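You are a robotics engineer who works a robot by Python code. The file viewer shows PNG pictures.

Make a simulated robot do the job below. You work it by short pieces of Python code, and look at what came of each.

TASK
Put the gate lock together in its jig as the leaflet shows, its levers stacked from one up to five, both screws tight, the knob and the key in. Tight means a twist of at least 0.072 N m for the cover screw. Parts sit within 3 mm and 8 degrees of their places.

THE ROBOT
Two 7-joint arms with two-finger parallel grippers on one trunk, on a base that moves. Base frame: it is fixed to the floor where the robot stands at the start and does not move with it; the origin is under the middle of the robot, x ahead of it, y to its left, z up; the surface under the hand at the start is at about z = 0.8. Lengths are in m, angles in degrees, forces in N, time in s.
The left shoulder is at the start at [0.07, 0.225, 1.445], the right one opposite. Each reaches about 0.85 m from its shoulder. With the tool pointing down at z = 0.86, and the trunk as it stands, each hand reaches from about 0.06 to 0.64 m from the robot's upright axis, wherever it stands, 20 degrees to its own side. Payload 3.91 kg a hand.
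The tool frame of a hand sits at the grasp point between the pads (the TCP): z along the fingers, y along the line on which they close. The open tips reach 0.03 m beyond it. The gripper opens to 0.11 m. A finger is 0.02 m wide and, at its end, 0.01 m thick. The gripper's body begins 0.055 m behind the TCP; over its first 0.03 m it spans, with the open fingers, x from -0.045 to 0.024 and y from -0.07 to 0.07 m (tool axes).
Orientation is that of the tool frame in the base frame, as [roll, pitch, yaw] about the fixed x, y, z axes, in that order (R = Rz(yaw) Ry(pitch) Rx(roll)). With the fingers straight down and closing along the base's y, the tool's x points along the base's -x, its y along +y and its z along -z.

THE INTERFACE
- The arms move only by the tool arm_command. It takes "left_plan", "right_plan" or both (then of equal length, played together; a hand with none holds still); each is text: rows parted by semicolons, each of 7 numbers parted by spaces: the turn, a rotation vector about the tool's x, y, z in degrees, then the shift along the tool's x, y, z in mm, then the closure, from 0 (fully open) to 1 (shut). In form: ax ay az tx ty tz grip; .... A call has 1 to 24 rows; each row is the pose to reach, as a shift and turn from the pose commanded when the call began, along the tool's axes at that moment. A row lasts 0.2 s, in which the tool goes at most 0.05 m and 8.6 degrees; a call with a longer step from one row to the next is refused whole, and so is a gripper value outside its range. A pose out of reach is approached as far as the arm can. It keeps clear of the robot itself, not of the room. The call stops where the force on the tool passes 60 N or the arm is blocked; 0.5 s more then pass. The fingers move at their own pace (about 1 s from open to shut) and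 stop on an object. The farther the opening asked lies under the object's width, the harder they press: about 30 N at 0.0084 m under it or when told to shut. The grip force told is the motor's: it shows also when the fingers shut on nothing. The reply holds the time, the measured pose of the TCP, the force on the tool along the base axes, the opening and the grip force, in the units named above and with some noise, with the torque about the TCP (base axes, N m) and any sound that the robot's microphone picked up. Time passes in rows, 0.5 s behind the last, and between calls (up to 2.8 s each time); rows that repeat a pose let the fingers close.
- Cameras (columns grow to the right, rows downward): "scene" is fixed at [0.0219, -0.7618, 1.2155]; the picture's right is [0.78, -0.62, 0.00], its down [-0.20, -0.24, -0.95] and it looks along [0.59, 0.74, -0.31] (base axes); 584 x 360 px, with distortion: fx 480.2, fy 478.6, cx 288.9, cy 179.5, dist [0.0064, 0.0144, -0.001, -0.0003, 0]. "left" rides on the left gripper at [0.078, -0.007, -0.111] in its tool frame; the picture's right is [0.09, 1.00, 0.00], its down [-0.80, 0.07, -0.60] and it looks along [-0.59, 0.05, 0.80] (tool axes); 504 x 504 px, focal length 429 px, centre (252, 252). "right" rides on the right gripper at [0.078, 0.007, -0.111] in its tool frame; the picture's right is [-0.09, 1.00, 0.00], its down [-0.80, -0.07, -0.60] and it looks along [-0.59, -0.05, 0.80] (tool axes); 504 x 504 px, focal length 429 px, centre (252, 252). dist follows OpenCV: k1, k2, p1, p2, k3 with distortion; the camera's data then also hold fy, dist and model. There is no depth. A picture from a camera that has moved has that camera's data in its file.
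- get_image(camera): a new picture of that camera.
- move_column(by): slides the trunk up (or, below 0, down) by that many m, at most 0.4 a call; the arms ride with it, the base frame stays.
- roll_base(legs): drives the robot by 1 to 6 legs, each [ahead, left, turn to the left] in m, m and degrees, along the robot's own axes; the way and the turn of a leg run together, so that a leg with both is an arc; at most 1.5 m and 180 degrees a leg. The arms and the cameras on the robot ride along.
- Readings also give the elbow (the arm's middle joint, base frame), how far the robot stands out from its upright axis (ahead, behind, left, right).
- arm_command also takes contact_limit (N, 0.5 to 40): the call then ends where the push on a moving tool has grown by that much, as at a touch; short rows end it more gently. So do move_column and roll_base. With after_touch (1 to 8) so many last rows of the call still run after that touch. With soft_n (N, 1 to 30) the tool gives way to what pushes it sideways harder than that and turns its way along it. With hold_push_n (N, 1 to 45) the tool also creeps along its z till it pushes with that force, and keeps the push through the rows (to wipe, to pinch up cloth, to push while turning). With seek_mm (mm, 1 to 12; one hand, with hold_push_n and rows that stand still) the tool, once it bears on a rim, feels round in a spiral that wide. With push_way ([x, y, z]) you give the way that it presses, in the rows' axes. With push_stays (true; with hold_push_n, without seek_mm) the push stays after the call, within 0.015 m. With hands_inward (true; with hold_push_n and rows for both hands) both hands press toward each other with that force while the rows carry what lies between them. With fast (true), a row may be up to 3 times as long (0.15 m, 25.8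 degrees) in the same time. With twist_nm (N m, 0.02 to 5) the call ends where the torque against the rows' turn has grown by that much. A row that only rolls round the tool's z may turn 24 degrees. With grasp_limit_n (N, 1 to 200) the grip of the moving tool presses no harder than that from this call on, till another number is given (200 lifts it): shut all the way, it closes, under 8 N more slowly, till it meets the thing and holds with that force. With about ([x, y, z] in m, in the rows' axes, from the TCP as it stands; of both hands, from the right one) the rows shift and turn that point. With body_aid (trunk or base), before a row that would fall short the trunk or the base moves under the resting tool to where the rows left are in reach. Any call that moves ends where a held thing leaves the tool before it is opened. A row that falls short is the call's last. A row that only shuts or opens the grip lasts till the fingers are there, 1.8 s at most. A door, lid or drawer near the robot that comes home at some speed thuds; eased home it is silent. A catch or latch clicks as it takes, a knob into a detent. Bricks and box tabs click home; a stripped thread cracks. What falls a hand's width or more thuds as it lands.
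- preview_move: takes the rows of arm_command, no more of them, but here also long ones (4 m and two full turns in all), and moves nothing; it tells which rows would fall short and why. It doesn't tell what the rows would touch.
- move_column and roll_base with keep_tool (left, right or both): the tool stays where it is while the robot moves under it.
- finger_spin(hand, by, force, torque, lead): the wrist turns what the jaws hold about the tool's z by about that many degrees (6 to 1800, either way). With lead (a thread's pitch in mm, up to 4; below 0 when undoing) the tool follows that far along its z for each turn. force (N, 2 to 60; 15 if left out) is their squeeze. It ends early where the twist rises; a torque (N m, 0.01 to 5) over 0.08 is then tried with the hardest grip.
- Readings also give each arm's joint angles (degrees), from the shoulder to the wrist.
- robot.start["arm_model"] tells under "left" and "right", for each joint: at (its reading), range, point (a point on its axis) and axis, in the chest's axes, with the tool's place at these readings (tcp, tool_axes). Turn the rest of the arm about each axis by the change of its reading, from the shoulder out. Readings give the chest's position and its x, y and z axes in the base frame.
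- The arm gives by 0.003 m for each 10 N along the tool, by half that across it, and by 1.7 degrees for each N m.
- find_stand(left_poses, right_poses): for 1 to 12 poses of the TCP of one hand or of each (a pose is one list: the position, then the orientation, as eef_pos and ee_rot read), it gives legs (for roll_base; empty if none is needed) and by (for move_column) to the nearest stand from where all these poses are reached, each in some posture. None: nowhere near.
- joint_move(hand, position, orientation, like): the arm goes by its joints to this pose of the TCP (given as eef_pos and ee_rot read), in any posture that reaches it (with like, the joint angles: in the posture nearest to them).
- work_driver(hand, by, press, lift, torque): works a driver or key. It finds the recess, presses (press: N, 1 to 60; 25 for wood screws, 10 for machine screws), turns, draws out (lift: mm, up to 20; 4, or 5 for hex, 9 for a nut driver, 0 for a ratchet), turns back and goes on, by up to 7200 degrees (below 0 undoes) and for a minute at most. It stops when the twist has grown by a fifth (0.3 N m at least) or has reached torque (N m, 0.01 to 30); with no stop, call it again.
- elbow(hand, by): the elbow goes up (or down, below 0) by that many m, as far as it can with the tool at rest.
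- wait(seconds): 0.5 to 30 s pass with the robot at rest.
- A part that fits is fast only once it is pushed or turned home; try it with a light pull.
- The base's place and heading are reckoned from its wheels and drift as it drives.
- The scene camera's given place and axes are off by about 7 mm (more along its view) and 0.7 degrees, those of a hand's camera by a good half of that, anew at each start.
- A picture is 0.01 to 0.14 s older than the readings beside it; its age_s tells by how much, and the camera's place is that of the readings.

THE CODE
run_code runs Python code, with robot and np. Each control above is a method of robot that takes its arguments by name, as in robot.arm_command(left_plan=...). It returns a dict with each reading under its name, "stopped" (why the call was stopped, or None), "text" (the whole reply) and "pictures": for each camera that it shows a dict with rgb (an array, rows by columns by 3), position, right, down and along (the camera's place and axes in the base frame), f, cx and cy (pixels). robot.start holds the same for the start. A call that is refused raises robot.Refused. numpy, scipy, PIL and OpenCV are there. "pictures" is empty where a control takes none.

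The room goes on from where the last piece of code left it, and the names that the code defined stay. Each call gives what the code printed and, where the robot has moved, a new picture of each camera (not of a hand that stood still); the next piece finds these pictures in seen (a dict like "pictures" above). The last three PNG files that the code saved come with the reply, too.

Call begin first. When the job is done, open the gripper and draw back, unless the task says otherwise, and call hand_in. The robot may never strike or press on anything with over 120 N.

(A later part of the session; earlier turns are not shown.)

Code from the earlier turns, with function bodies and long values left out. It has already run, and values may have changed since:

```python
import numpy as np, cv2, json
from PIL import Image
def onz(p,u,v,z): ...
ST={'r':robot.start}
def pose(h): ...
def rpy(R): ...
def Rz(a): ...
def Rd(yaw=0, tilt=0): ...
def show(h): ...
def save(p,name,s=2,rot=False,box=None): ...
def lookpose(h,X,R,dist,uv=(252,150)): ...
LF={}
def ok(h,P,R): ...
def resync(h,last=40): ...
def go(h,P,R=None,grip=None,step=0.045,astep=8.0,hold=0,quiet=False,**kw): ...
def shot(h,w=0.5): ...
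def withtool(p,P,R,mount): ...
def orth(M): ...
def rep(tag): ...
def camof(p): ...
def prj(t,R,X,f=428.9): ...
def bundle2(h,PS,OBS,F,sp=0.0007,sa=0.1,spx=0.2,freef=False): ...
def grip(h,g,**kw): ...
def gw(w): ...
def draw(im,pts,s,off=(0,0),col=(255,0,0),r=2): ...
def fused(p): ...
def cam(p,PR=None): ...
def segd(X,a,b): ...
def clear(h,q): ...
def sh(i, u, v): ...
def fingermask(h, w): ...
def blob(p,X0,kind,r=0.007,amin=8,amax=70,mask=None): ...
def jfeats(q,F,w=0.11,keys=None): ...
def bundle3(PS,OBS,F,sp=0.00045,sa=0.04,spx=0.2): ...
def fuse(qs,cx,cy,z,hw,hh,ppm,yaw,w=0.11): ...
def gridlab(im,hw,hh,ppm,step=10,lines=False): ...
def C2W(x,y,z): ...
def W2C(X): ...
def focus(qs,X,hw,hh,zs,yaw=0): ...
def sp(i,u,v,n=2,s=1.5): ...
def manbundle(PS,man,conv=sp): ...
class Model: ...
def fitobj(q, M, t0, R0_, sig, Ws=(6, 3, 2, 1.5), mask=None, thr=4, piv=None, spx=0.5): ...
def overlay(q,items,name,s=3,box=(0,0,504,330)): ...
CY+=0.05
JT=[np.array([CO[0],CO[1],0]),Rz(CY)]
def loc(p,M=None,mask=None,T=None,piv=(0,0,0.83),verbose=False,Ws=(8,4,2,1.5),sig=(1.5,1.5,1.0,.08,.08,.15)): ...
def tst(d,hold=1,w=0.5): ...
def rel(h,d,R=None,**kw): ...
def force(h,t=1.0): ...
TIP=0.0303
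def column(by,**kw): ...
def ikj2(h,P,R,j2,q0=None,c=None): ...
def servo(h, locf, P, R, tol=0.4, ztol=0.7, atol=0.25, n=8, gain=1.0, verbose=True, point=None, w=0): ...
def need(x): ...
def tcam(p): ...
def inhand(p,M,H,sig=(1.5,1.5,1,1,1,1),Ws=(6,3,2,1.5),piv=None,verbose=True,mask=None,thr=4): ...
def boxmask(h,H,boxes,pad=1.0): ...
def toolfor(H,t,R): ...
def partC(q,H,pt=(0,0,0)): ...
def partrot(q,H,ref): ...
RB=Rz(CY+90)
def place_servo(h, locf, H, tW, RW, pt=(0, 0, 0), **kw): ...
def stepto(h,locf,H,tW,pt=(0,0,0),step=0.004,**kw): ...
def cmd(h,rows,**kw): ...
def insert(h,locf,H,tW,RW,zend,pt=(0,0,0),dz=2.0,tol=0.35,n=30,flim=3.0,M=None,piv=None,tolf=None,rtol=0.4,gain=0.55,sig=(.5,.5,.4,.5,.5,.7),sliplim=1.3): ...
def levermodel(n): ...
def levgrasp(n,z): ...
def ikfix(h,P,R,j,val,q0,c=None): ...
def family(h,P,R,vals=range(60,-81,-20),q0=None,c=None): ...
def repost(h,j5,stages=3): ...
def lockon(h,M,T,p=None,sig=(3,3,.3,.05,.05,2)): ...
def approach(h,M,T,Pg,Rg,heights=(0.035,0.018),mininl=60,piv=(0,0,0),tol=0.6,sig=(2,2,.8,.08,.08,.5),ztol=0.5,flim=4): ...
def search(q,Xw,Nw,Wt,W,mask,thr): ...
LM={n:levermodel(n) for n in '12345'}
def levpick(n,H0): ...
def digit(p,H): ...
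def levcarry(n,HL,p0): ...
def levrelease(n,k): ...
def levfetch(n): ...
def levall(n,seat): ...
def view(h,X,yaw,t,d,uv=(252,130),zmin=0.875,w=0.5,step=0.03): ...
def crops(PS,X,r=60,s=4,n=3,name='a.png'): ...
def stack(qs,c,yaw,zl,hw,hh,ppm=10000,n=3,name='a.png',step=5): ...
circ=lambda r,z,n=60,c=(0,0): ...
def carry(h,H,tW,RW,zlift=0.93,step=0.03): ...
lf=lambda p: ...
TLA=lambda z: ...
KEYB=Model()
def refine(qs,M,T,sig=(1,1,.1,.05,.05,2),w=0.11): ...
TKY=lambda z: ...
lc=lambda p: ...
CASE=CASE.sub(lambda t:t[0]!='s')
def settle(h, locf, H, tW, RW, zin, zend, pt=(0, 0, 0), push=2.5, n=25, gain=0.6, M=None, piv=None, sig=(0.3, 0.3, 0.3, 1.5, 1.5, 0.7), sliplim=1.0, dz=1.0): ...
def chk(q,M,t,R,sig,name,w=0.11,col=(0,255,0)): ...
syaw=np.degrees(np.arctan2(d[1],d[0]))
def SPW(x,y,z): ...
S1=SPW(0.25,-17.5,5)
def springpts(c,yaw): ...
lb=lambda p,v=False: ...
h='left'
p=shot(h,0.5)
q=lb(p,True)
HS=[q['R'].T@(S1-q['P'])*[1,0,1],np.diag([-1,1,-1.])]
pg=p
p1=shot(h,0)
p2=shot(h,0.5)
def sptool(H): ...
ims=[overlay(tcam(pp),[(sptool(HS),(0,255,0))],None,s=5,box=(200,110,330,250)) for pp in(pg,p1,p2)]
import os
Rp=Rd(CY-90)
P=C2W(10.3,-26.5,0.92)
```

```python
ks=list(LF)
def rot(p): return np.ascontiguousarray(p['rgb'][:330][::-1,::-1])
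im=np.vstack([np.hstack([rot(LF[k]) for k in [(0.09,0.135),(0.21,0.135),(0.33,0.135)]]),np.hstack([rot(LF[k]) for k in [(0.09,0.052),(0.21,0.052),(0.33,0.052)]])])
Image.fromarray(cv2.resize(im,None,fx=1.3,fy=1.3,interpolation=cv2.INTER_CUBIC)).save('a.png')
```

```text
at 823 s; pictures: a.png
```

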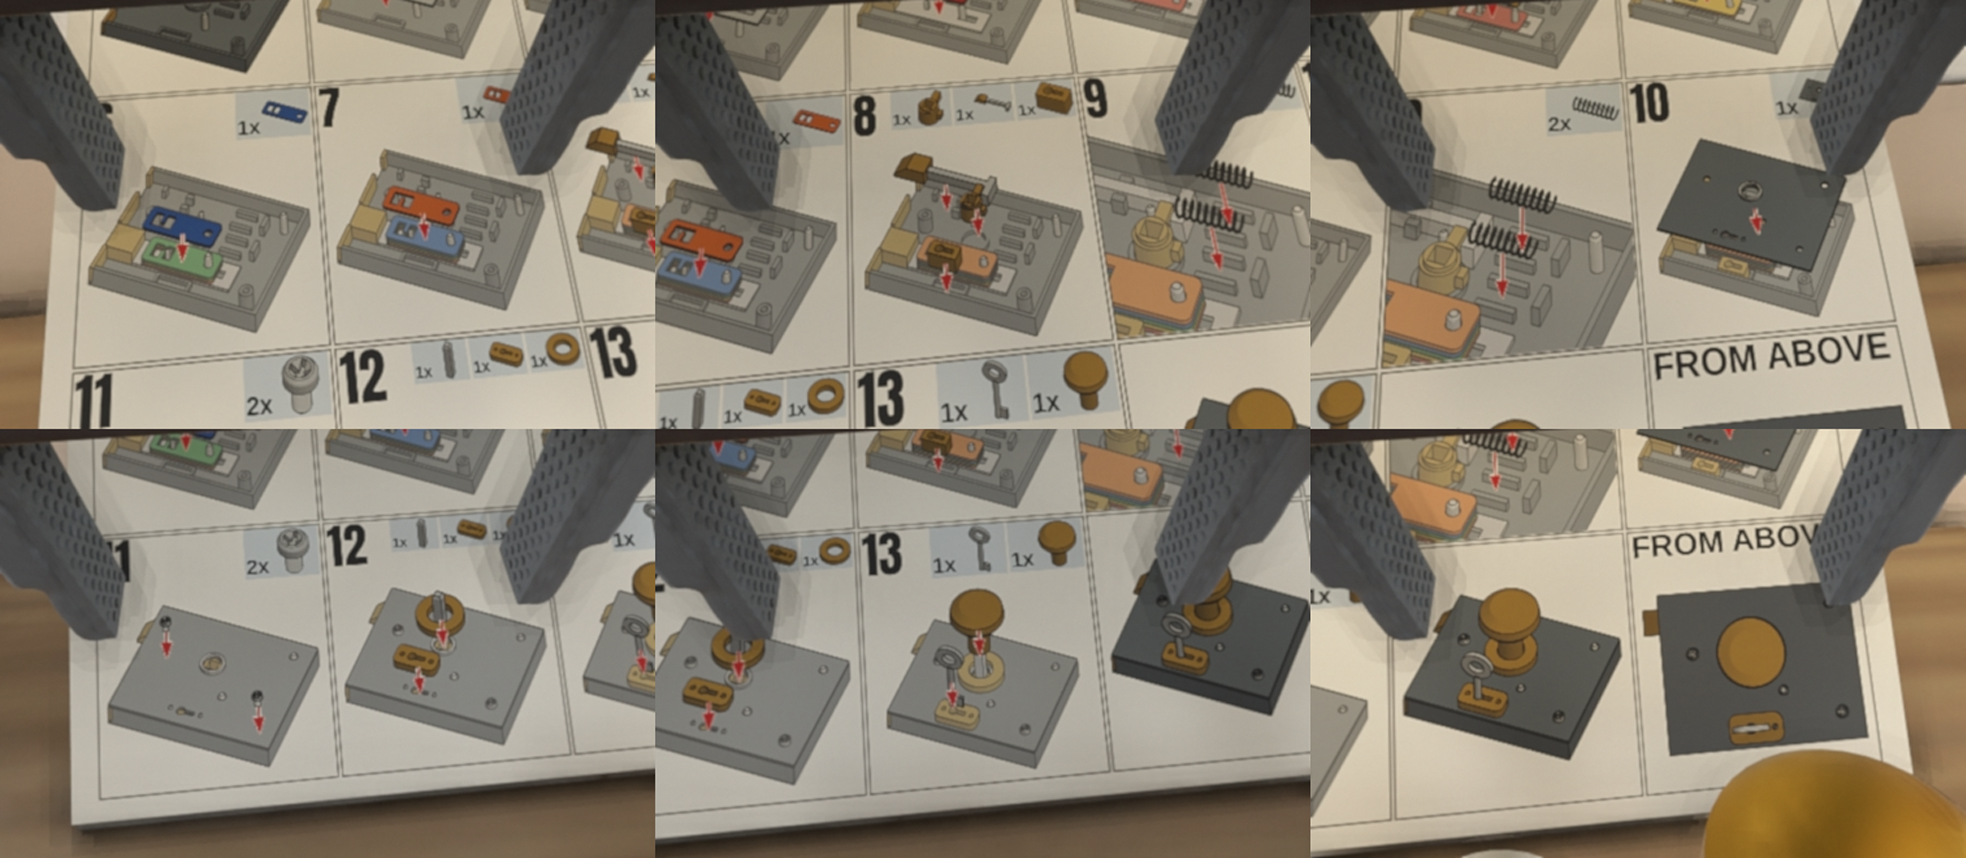

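```python
Rp=Rd(CY-90);RWs=Rp@HS[1]
tS1=C2W(10.3,-22.7,0.8238)
carry(h,HS,tS1+[0,0,0.035],RWs,zlift=0.93,step=0.025)
p=shot(h,0.5);q=loc(p,verbose=True);show(h)
print(partC(q,HS),partrot(q,HS,RWs))
def fingerfoot(P,R,w,z=None,th=0.0103):
    pts=[]
    for s in(-1,1):
        c=[(-.01,w/2),(.01,w/2),(.01,w/2+th),(-.01,w/2+th),(-.01,w/2)]
        for a,b in zip(c[:-1],c[1:]):
            for t in np.linspace(0,1,12): pts.append([a[0]+(b[0]-a[0])*t,s*(a[1]+(b[1]-a[1])*t),TIP])
    return P+np.array(pts)@R.T
Pt,Rt=toolfor(HS,tS1,RWs)
overlay(q,[(springpts(tS1,CY+90),(0,255,0)),(fingerfoot(Pt,Rt,0.009),(255,0,0)),(JT[0]+CASE.X@JT[1].T,(0,255,255))],'a.png',s=3)
```

```text
[9.4, -3.7, -41.4, 72.0, -20.3, -80.7, -38.7]
loc 165 161 0.17 [ 0.43 -0.04  1.24 -0.01  0.   -0.03] [0.04 0.13 0.12 0.08 0.08 0.06]
left pos [0.5797, -0.0558, 0.8879] rot [179.7, -0.2, 79.8] F [-0.2, -0.4, 0.1] T [0.05, 0.03, 0.0] w 0.009 gf 10.2 t 828.5
[  9.7507 -21.3558   0.8576] [ 0.0699 -0.1756  0.0913]
at 829 s; pictures: scene, left, a.png
```

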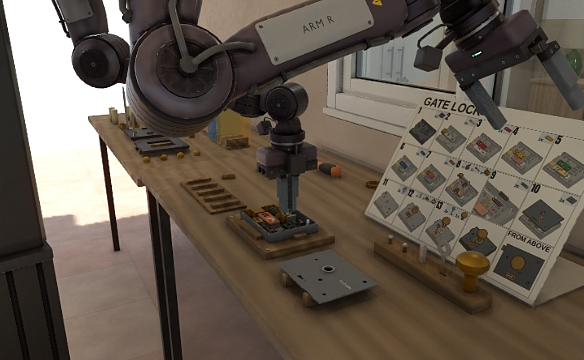

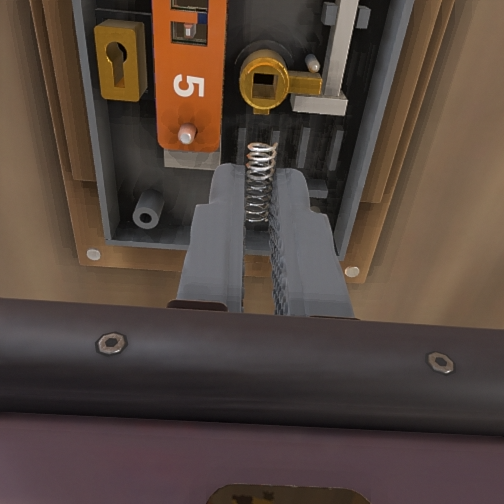

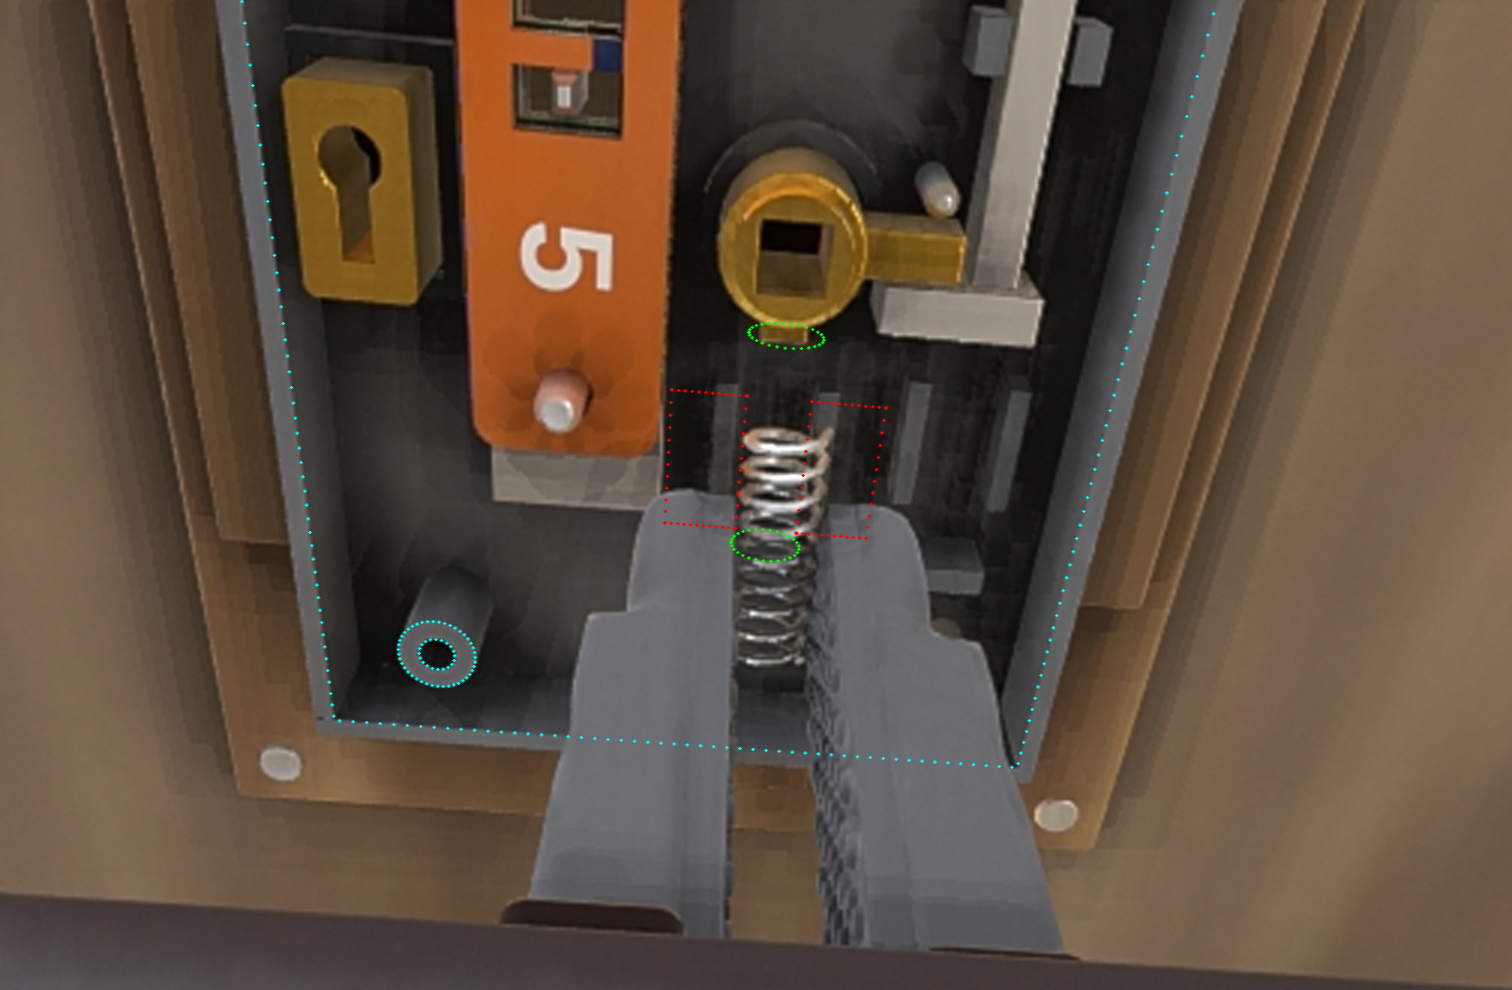

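```python
print(LM.X.min(0)*1000,LM.X.max(0)*1000)
for u,v in((668,300),(660,440),(475,430),(660,500)):
    print([np.round(W2C(onz(q,u/3,v/3,z)),1)[:2] for z in(0.822,0.8335)])
lc=lambda p: loc(p)
r=stepto(h,lc,HS,tS1+[0,0,0.016],step=0.006,contact_limit=3)
q,okk=place_servo(h,lc,HS,tS1+[0,0,0.0135],RWs,tol=0.5,ztol=1.5,atol=0.45,gain=0.65,n=6)
print(partC(q,HS),partrot(q,HS,RWs))
Pt,Rt=toolfor(HS,tS1+[0,0,0.0025],RWs)
overlay(q,[(springpts(tS1,CY+90),(0,255,0)),(fingerfoot(Pt,Rt,0.009),(255,0,0)),(JT[0]+CASE.X@JT[1].T,(0,255,255))],'a.png',s=3)
```

```text
Traceback (most recent call last):
  File "code109", line 1, in <module>
    print(LM.X.min(0)*1000,LM.X.max(0)*1000)
          ^^^^
AttributeError: 'dict' object has no attribute 'X'
at 829 s; pictures: none, as the robot has not moved
```

```python
for u,v in((668,300),(660,440),(475,430),(660,500)):
    print([np.round(W2C(onz(q,u/3,v/3,z)),1)[:2] for z in(0.822,0.8335)])
lc=lambda p: loc(p)
r=stepto(h,lc,HS,tS1+[0,0,0.020],step=0.006,contact_limit=3)
q,okk=place_servo(h,lc,HS,tS1+[0,0,0.0165],RWs,tol=0.5,ztol=1.5,atol=0.45,gain=0.65,n=6)
print(partC(q,HS),partrot(q,HS,RWs))
Pt,Rt=toolfor(HS,tS1+[0,0,0.0025],RWs)
overlay(q,[(springpts(tS1,CY+90),(0,255,0)),(fingerfoot(Pt,Rt,0.009),(255,0,0)),(JT[0]+CASE.X@JT[1].T,(0,255,255))],'a.png',s=3)
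```

```text
[array([-5.4, -4.8]), array([-5. , -1.2])]
[array([ -5.6, -24.2]), array([ -5.2, -19.4])]
[array([-31.4, -25. ]), array([-29.2, -20.1])]
[array([ -5.2, -33.4]), array([ -4.8, -27.9])]
  servo [-0.69  1.14 -4.12] [-0.06  0.23 -0.1 ] 163 0.12
  servo [-0.02  0.43 -1.13] [-0.11  0.21 -0.12] 164 0.12
[ 10.3918 -23.1209   0.8414] [ 0.1098 -0.2115  0.1246]
at 830 s; pictures: scene, left, a.png
```

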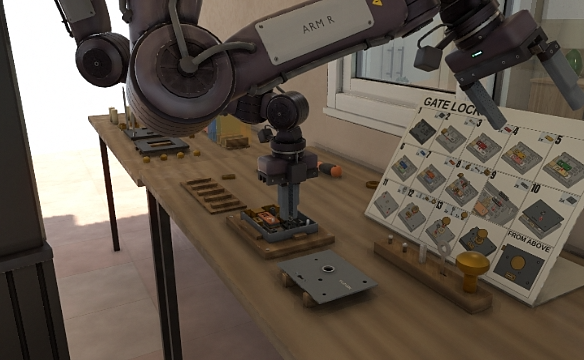

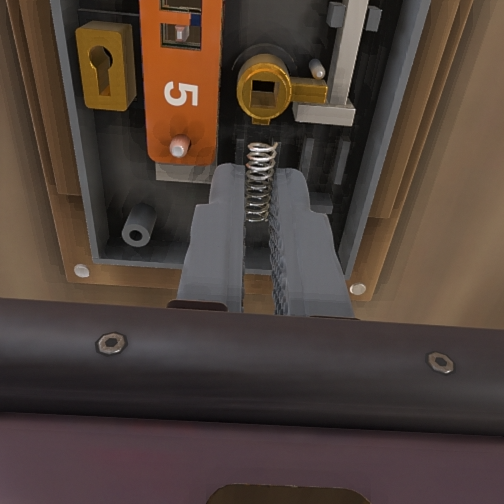

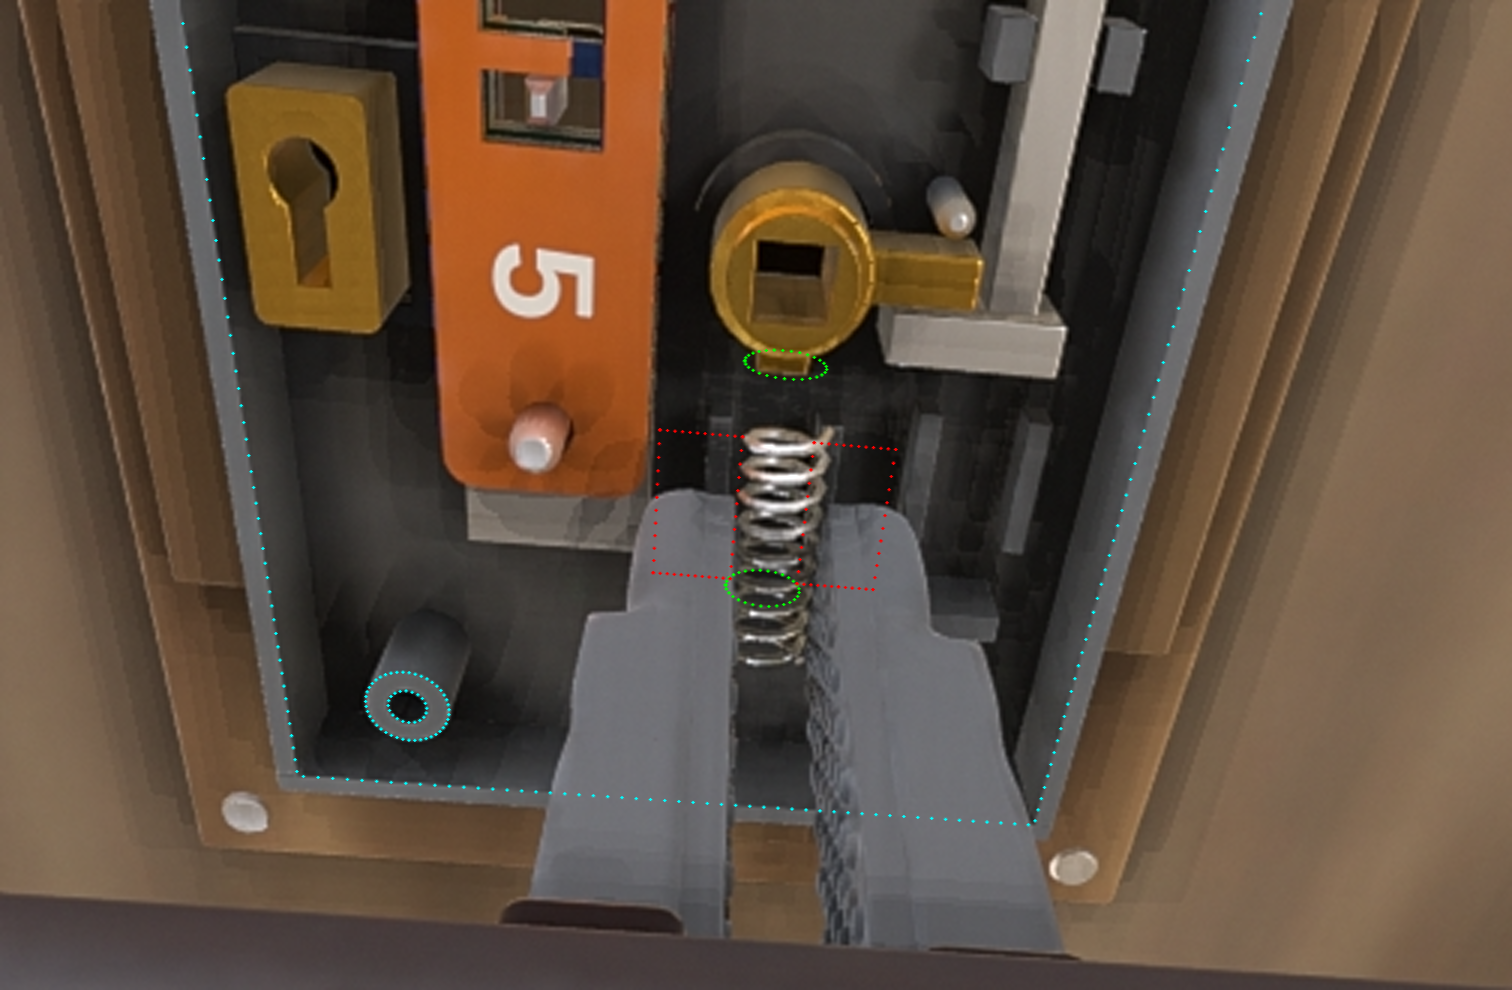

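```python
tS1=C2W(10.35,-22.7,0.8238)
q,why=insert(h,lc,HS,tS1,RWs,0.8265,dz=2.0,tol=0.6,flim=2.5,rtol=0.5)
print(why,partC(q,HS));show(h)
overlay(q,[(springpts(tS1,CY+90),(0,255,0)),(q['P']+sptool(HS)@q['R'].T,(255,0,0))],'a.png',s=3)
```

```text
z 0.8414 e [-0.04  0.42] rv [-0.11  0.21 -0.12] F [ 0.3 -0.3  0.1] slip [0. 0. 0.]
  z 0.8408 e [0.17 0.47] rv [-0.08  0.2  -0.11] F [-0.1  0.5 -0. ] slip [0. 0. 0.]
  z 0.8382 e [-0.54 -0.43] rv [-0.11  0.18 -0.1 ] F [ 0.3 -0.1 -0.2] slip [0. 0. 0.]
  z 0.8381 e [-0.09 -1.73] rv [-0.16  0.19 -0.09] F [ 0.1 -0.1 -0.2] slip [0. 0. 0.]
  z 0.8377 e [ 0.51 -0.12] rv [-0.15  0.22 -0.08] F [-0.4 -0.2  0.3] slip [0. 0. 0.]
  z 0.8359 e [-0.77  0.53] rv [-0.03  0.19 -0.12] F [ 0.2 -0.2  0. ] slip [0. 0. 0.]
  z 0.8358 e [-0.67  0.45] rv [-0.04  0.19 -0.13] F [-0.   0.2  0. ] slip [0. 0. 0.]
  z 0.8359 e [0.56 0.86] rv [-0.11  0.12 -0.11] F [-0.   0.4  0.2] slip [0. 0. 0.]
  z 0.8359 e [-0.07  0.09] rv [-0.14  0.18 -0.09] F [ 0.2  0.  -0.2] slip [0. 0. 0.]
  z 0.8341 e [-0.87 -0.72] rv [-0.1   0.22 -0.1 ] F [0.  0.  0.2] slip [0. 0. 0.]
  z 0.8332 e [-0.04 -1.22] rv [-0.05  0.21 -0.12] F [ 0.3 -0.1  0.1] slip [0. 0. 0.]
  z 0.8332 e [ 0.36 -0.29] rv [-0.07  0.2  -0.12] F [-0.  -0.1 -0.3] slip [0. 0. 0.]
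  z 0.8323 e [-0.61  0.34] rv [-0.08  0.25 -0.12] F [ 0.   0.2 -0.3] slip [0. 0. 0.]
  z 0.8323 e [-0.59  0.22] rv [-0.09  0.25 -0.12] F [ 0.1 -0.1  0.3] slip [0. 0. 0.]
  z 0.8323 e [ 0.23 -0.27] rv [-0.11  0.17 -0.11] F [ 0.  -0.  -0.2] slip [0. 0. 0.]
  z 0.8305 e [0.47 0.77] rv [-0.1   0.17 -0.11] F [0.3 0.4 0. ] slip [0. 0. 0.]
  z 0.8296 e [-0.1  -0.03] rv [-0.11  0.21 -0.11] F [-0.2  0.3 -0.2] slip [0. 0. 0.]
  z 0.8279 e [-0.68  0.9 ] rv [-0.1   0.19 -0.11] F [-0.1  0.1 -0.4] slip [0. 0. 0.]
  z 0.8270 e [0.54 0.09] rv [-0.11  0.2  -0.11] F [ 0.4  0.1 -0. ] slip [0. 0. 0.]
  z 0.8271 e [-0.03 -0.78] rv [-0.1   0.22 -0.11] F [-0.1 -0.   0.4] slip [0. 0. 0.]
  z 0.8271 e [0.37 0.12] rv [-0.12  0.18 -0.1 ] F [0.2 0.2 0.1] slip [0. 0. 0.]
  z 0.8262 e [0.27 0.33] rv [-0.12  0.27 -0.11] F [ 0.3 -0.3  0. ] slip [0. 0. 0.]
end [ 10.0834 -23.0261   0.8262]
left pos [0.5791, -0.0571, 0.8547] rot [179.7, -0.2, 79.8] F [0.4, -0.2, -1.1] T [0.03, -0.01, -0.02] w 0.009 gf 10.0 t 854.2
at 854 s; pictures: scene, left, a.png
```

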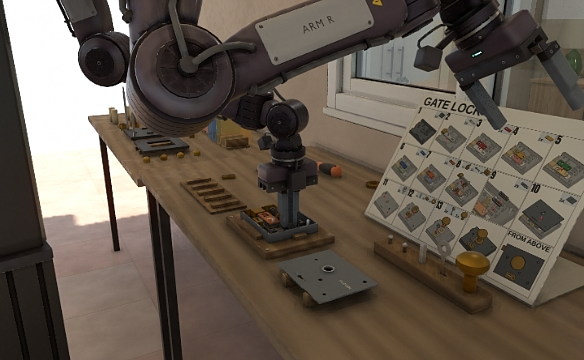

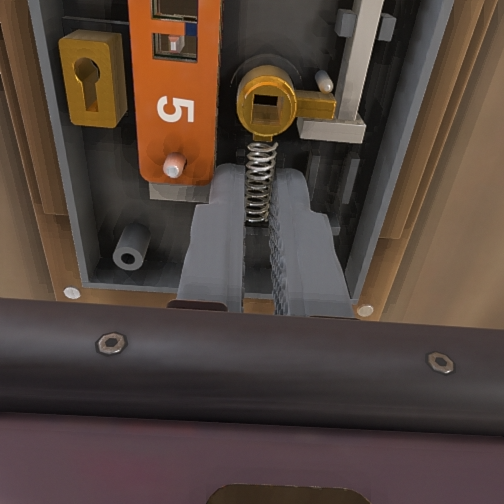

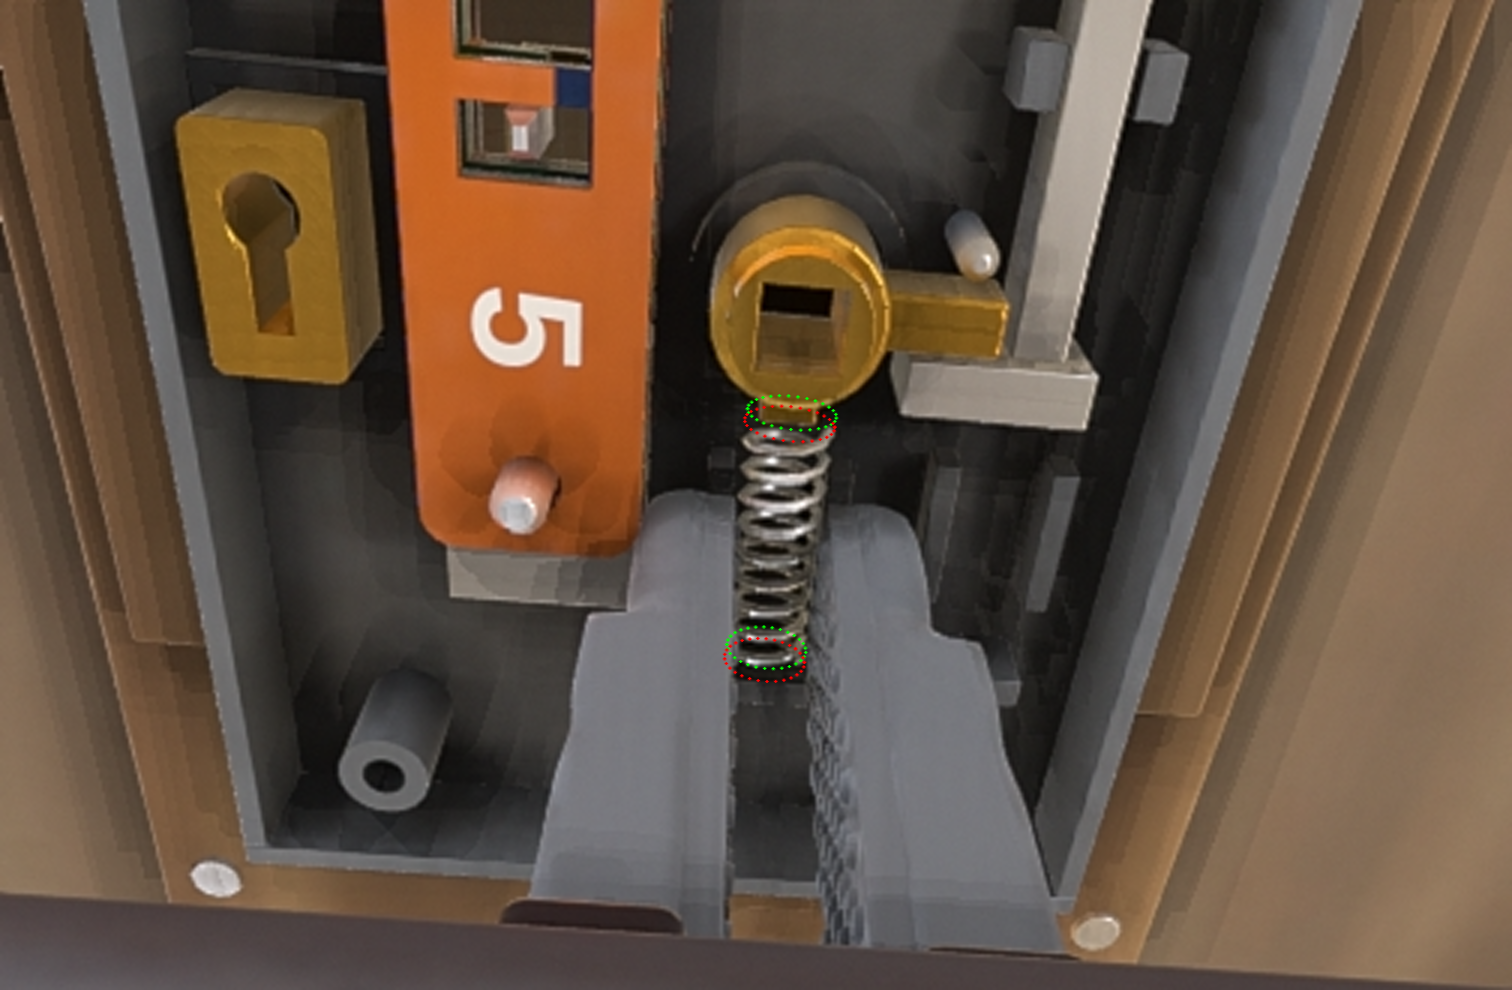

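```python
r=grip(h,gw(0.0123));show(h)
p1=shot(h,0.5);q1=loc(p1)
r=rel(h,(0,0,14),step=0.003,hold=1,contact_limit=3);r=rel(h,(0,0,30),step=0.01,hold=1)
p=shot(h,0.5);q=loc(p,verbose=True);show(h)
a=overlay(q1,[(springpts(tS1,CY+90),(0,255,0))],None,s=4,box=(130,40,380,260))
b=overlay(q,[(springpts(tS1,CY+90),(0,255,0))],None,s=4,box=(130,20,380,240))
Image.fromarray(np.hstack([a,b])).save('a.png')
```

```text
left pos [0.5793, -0.0573, 0.8548] rot [179.8, -0.2, 79.8] F [-0.1, 0.1, -0.4] T [0.0, -0.01, 0.01] w 0.012 gf 0.1 t 854.9
loc 162 158 0.17 [-0.57  1.06  0.37 -0.   -0.   -0.18] [0.05 0.13 0.14 0.08 0.08 0.07]
left pos [0.58, -0.0567, 0.8993] rot [179.8, -0.2, 79.8] F [0.2, -0.8, 0.3] T [0.02, 0.03, -0.02] w 0.012 gf 0.1 t 858.7
at 859 s; pictures: scene, left, a.png
```

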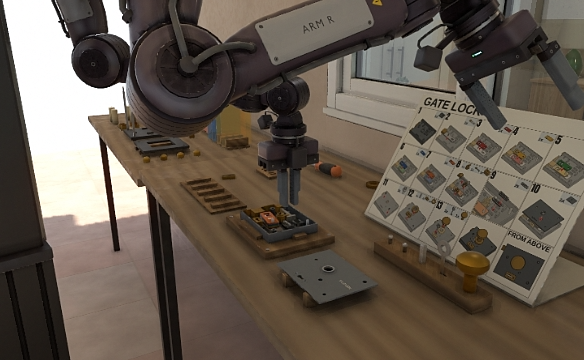

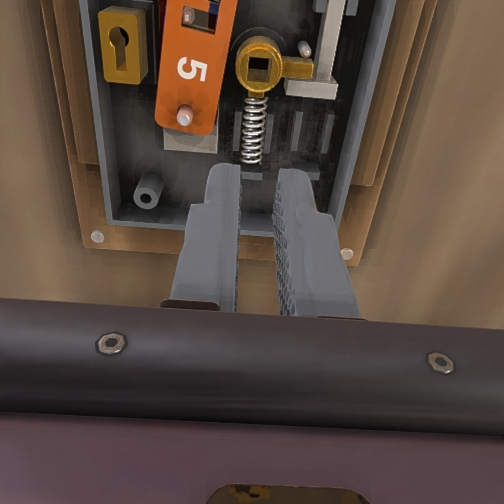

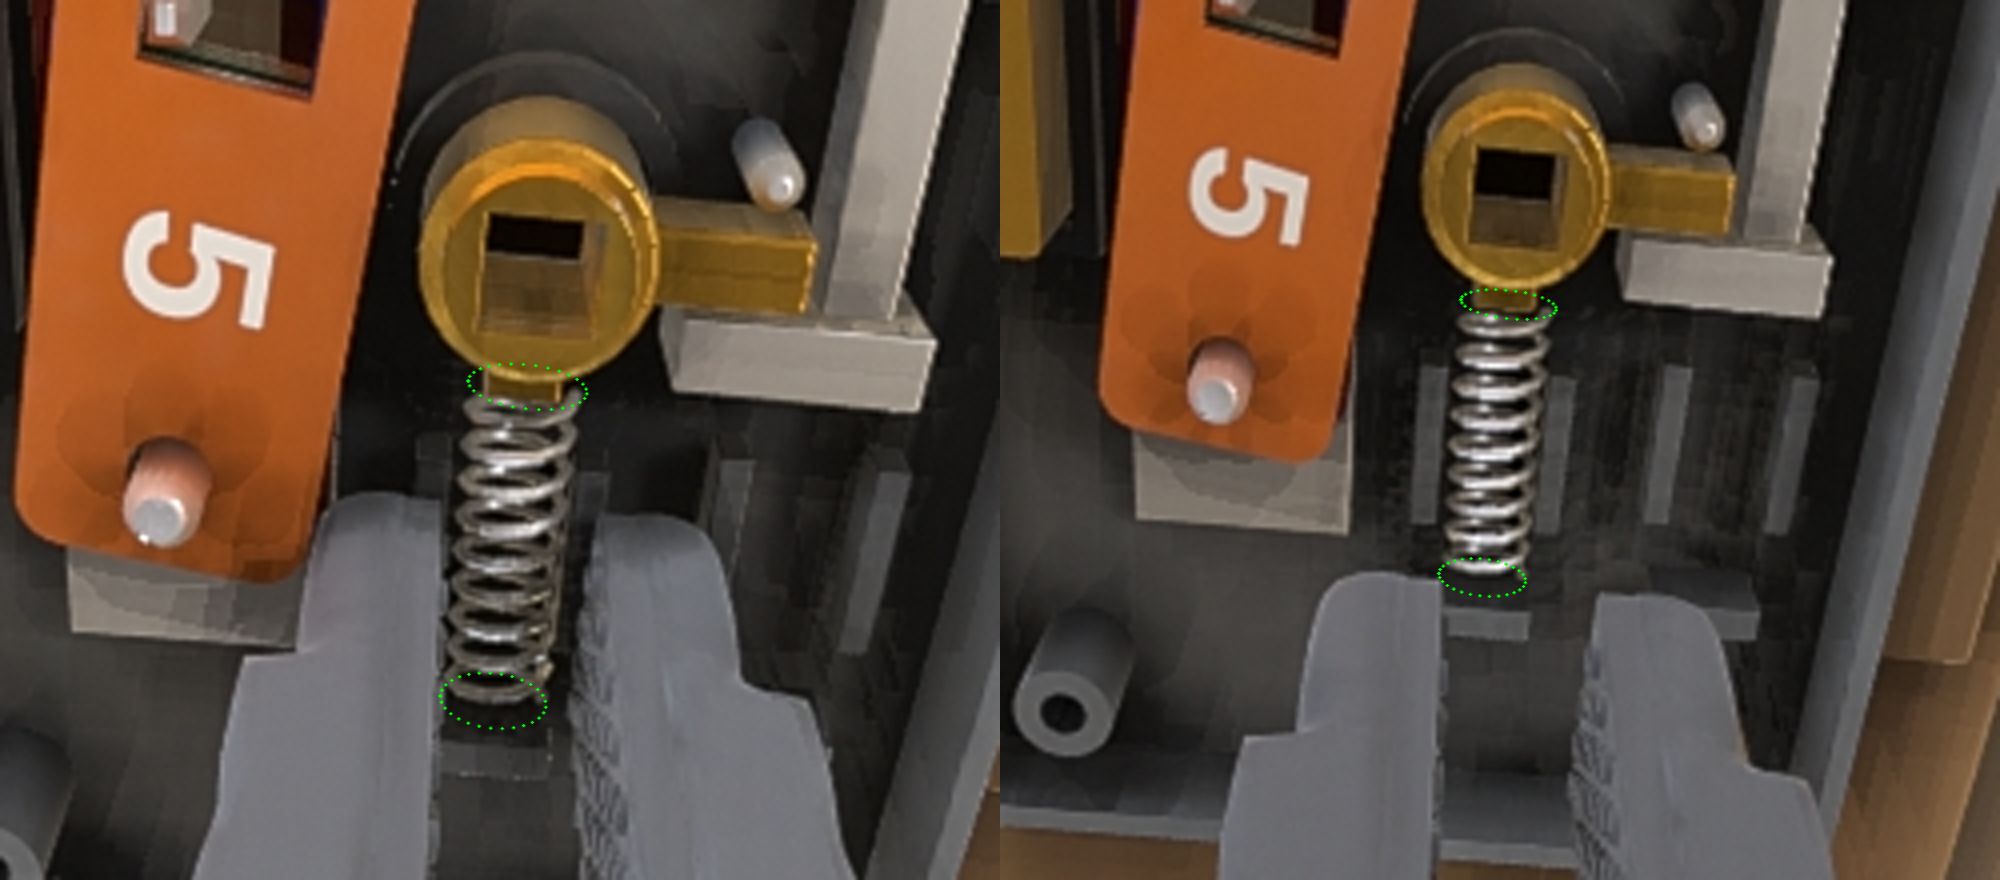

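```python
r=rel(h,(0,0,25),step=0.02);r=grip(h,gw(0.09))
VV=[]
for (X,Y,t,d) in((-10,12,-15,0.19),(-10,12,-28,0.19)):
    R=Rd(CY-90,t);P=lookpose(h,C2W(X,Y,0.83),R,d,(252,160));print(P)
    if P[2]<0.885: P=lookpose(h,C2W(X,Y,0.83),R,d+0.02,(252,160))
    need(P[2]>0.88 and ok(h,P,R));go(h,P,R,hold=1,quiet=True,step=0.02);p=shot(h,0.5);q=loc(p,verbose=True);VV.append(q)
print({k:(np.round(v.X.min(0)*1000,1),np.round(v.X.max(0)*1000,1)) for k,v in LM.items()})
save(VV[0],'a.png',s=3,box=(0,0,504,330));save(VV[1],'b.png',s=3,box=(0,0,504,330))
```

```text
[ 0.5642 -0.0307  0.89  ]
loc 292 284 0.18 [-1.09 -0.43 -0.08  0.   -0.01 -0.24] [0.03 0.03 0.1  0.07 0.07 0.04]
[ 0.5619 -0.0436  0.8849]
loc 357 347 0.19 [-0.54  0.5   0.07 -0.01 -0.   -0.24] [0.03 0.05 0.11 0.07 0.07 0.03]
{'1': (array([ -8.1, -12. ,   0. ]), array([53.3, 12. ,  0. ])), '2': (array([ -8.1, -12. ,   0. ]), array([53.3, 12. ,  0. ])), '3': (array([ -8.1, -12. ,   0. ]), array([53.3, 12. ,  0. ])), '4': (array([ -8.1, -12. ,   0. ]), array([53.3, 12. ,  0. ])), '5': (array([ -8.1, -12. ,   0. ]), array([53.3, 12. ,  0. ]))}
at 864 s; pictures: scene, left, a.png, b.png
```

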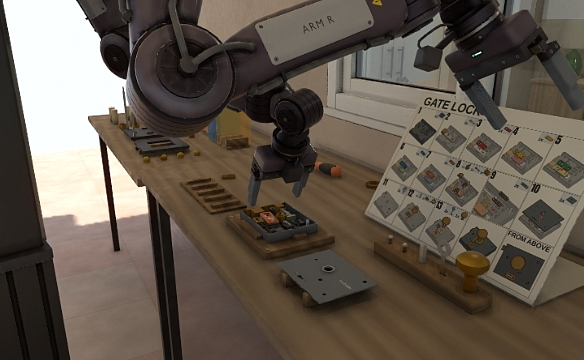

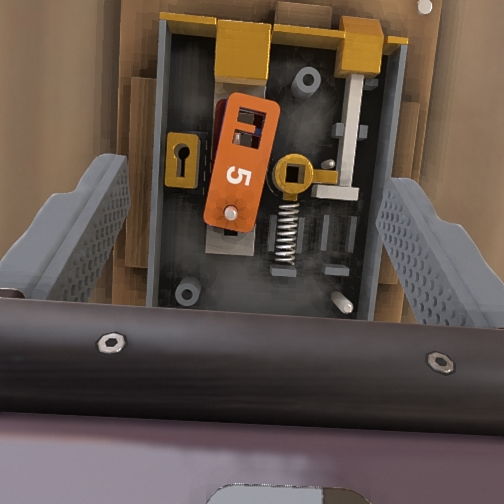

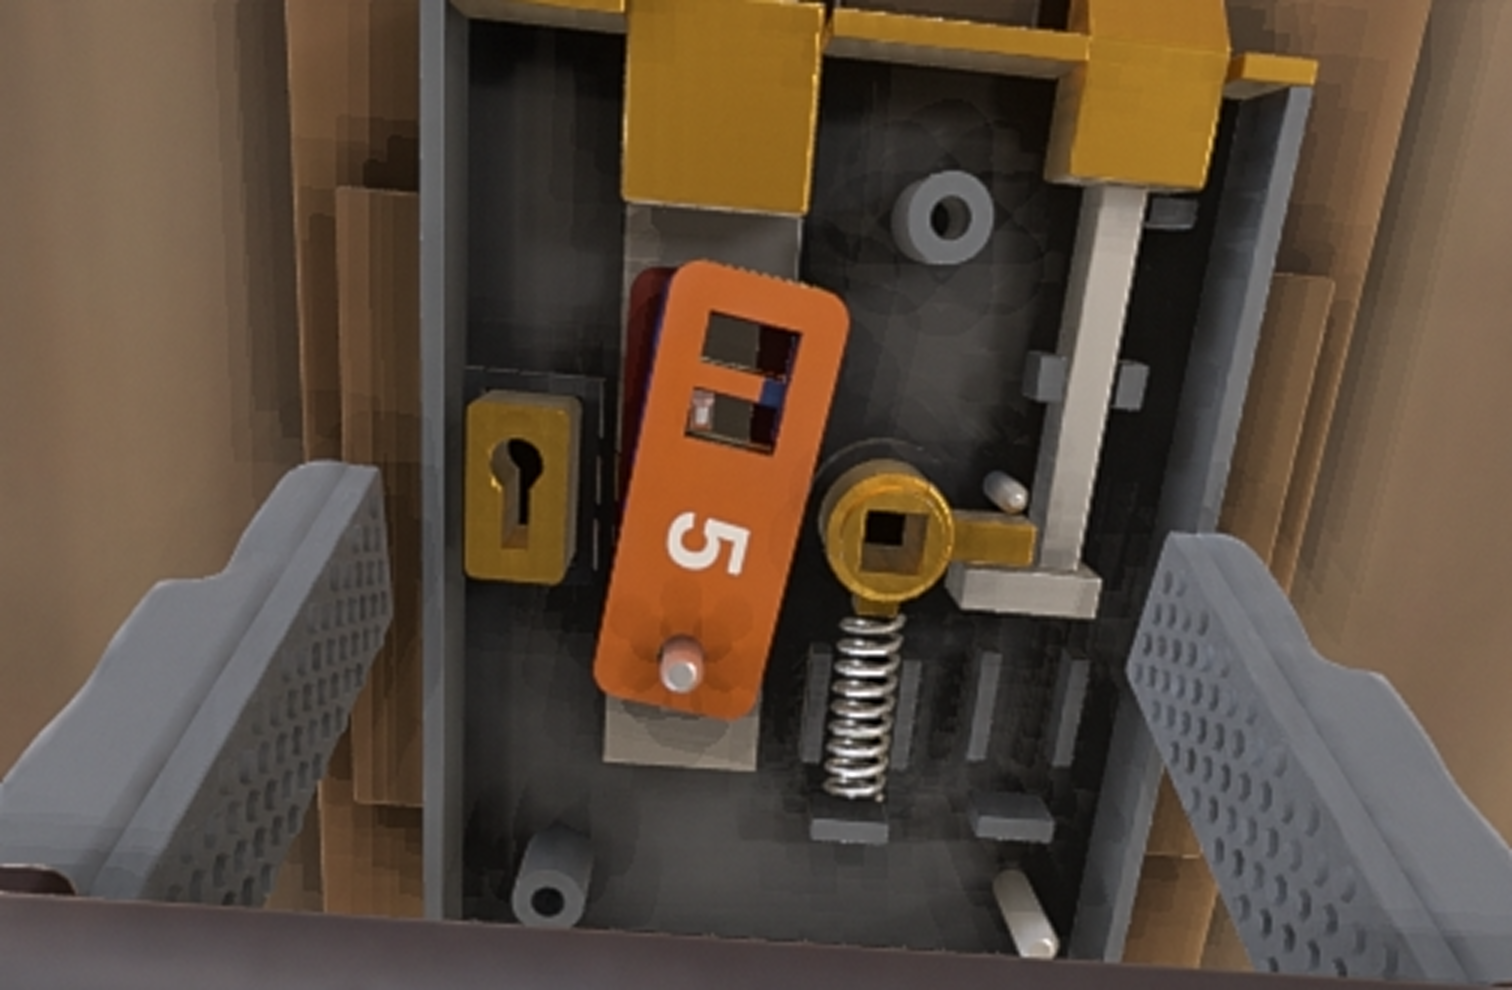

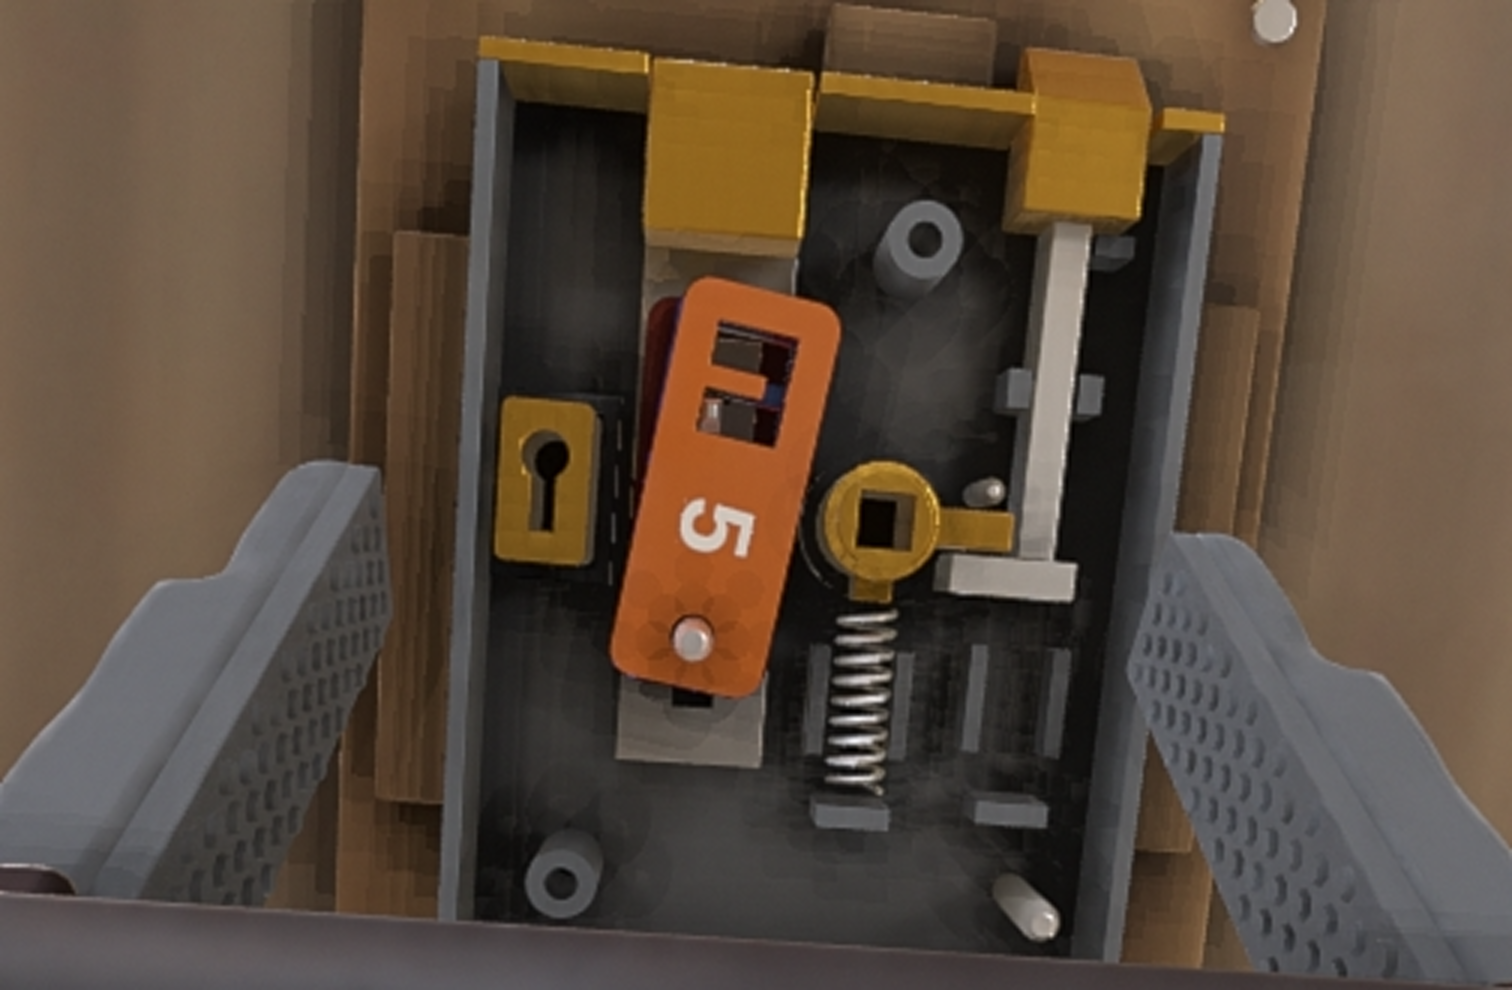

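```python
print(KEYB.X.min(0)*1000,KEYB.X.max(0)*1000)
for q_ in VV:
    t,R_,s_=fitobj(q_,LM['5'],C2W(-18,-14,0.8335),RB@Rz(-8),(1,1,.7,.3,.3,4),mask=fingermask(h,0.09));print(W2C(t),rpy(RB.T@R_),s_['inl'],s_['rms'])
L5=[t,R_]
print(W2C(t+R_@np.array([.052,-.012,0])),W2C(t+R_@np.array([.052,.012,0])))
r=rel(h,(0,0,15),step=0.02);r=grip(h,gw(0.0345))
Rp=Rd(CY-90);Pq=C2W(-14.3,31.2,0.8538)
need(ok(h,Pq+[0,0,0.025],Rp));go(h,Pq+[0,0,0.035],Rp,step=0.02,hold=1,quiet=True)
q,okk=servo(h,lc,Pq+[0,0,0.02],Rp,tol=0.6,ztol=2.5,atol=0.5,gain=0.7,n=5);show(h)
overlay(q,[(fingerfoot(Pq+[0,0,0.011],Rp,0.0345),(255,0,0)),(fingerfoot(Pq,Rp,0.0345),(0,255,0)),(L5[0]+LM['5'].X@L5[1].T,(0,255,255))],'a.png',s=3)
```

```text
[-12.1   -6.85  15.7 ] [12.1   6.85 15.7 ]
[-18.2985 -13.6505   0.8333] [-0.0386 -0.1494 -8.2093] 223 0.31
[-18.3142 -13.6183   0.8331] [-0.0165  0.099  -8.2761] 218 0.31
[ 1.0458 36.1128  0.833 ] [-22.7043  39.5674   0.833 ]
  >> stopped in row 2 (left hand): the arm was blocked (arm near the robot's body); the commanded pose is now the measured one
  servo [ -1.54  -1.53 -14.98] [ 0.33  0.13 -0.32] 228 0.16
  servo [ 0.35  0.25 -4.54] [ 0.15  0.16 -0.32] 223 0.17
  servo [-0.06 -0.56 -0.78] [ 0.12  0.1  -0.32] 226 0.19
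left pos [0.5645, 0.0054, 0.8759] rot [179.8, 0.1, 79.7] F [-0.3, -0.3, 0.0] T [0.01, -0.01, 0.01] w 0.0343 gf 0.0 t 871.1
at 871 s; pictures: scene, left, a.png
```

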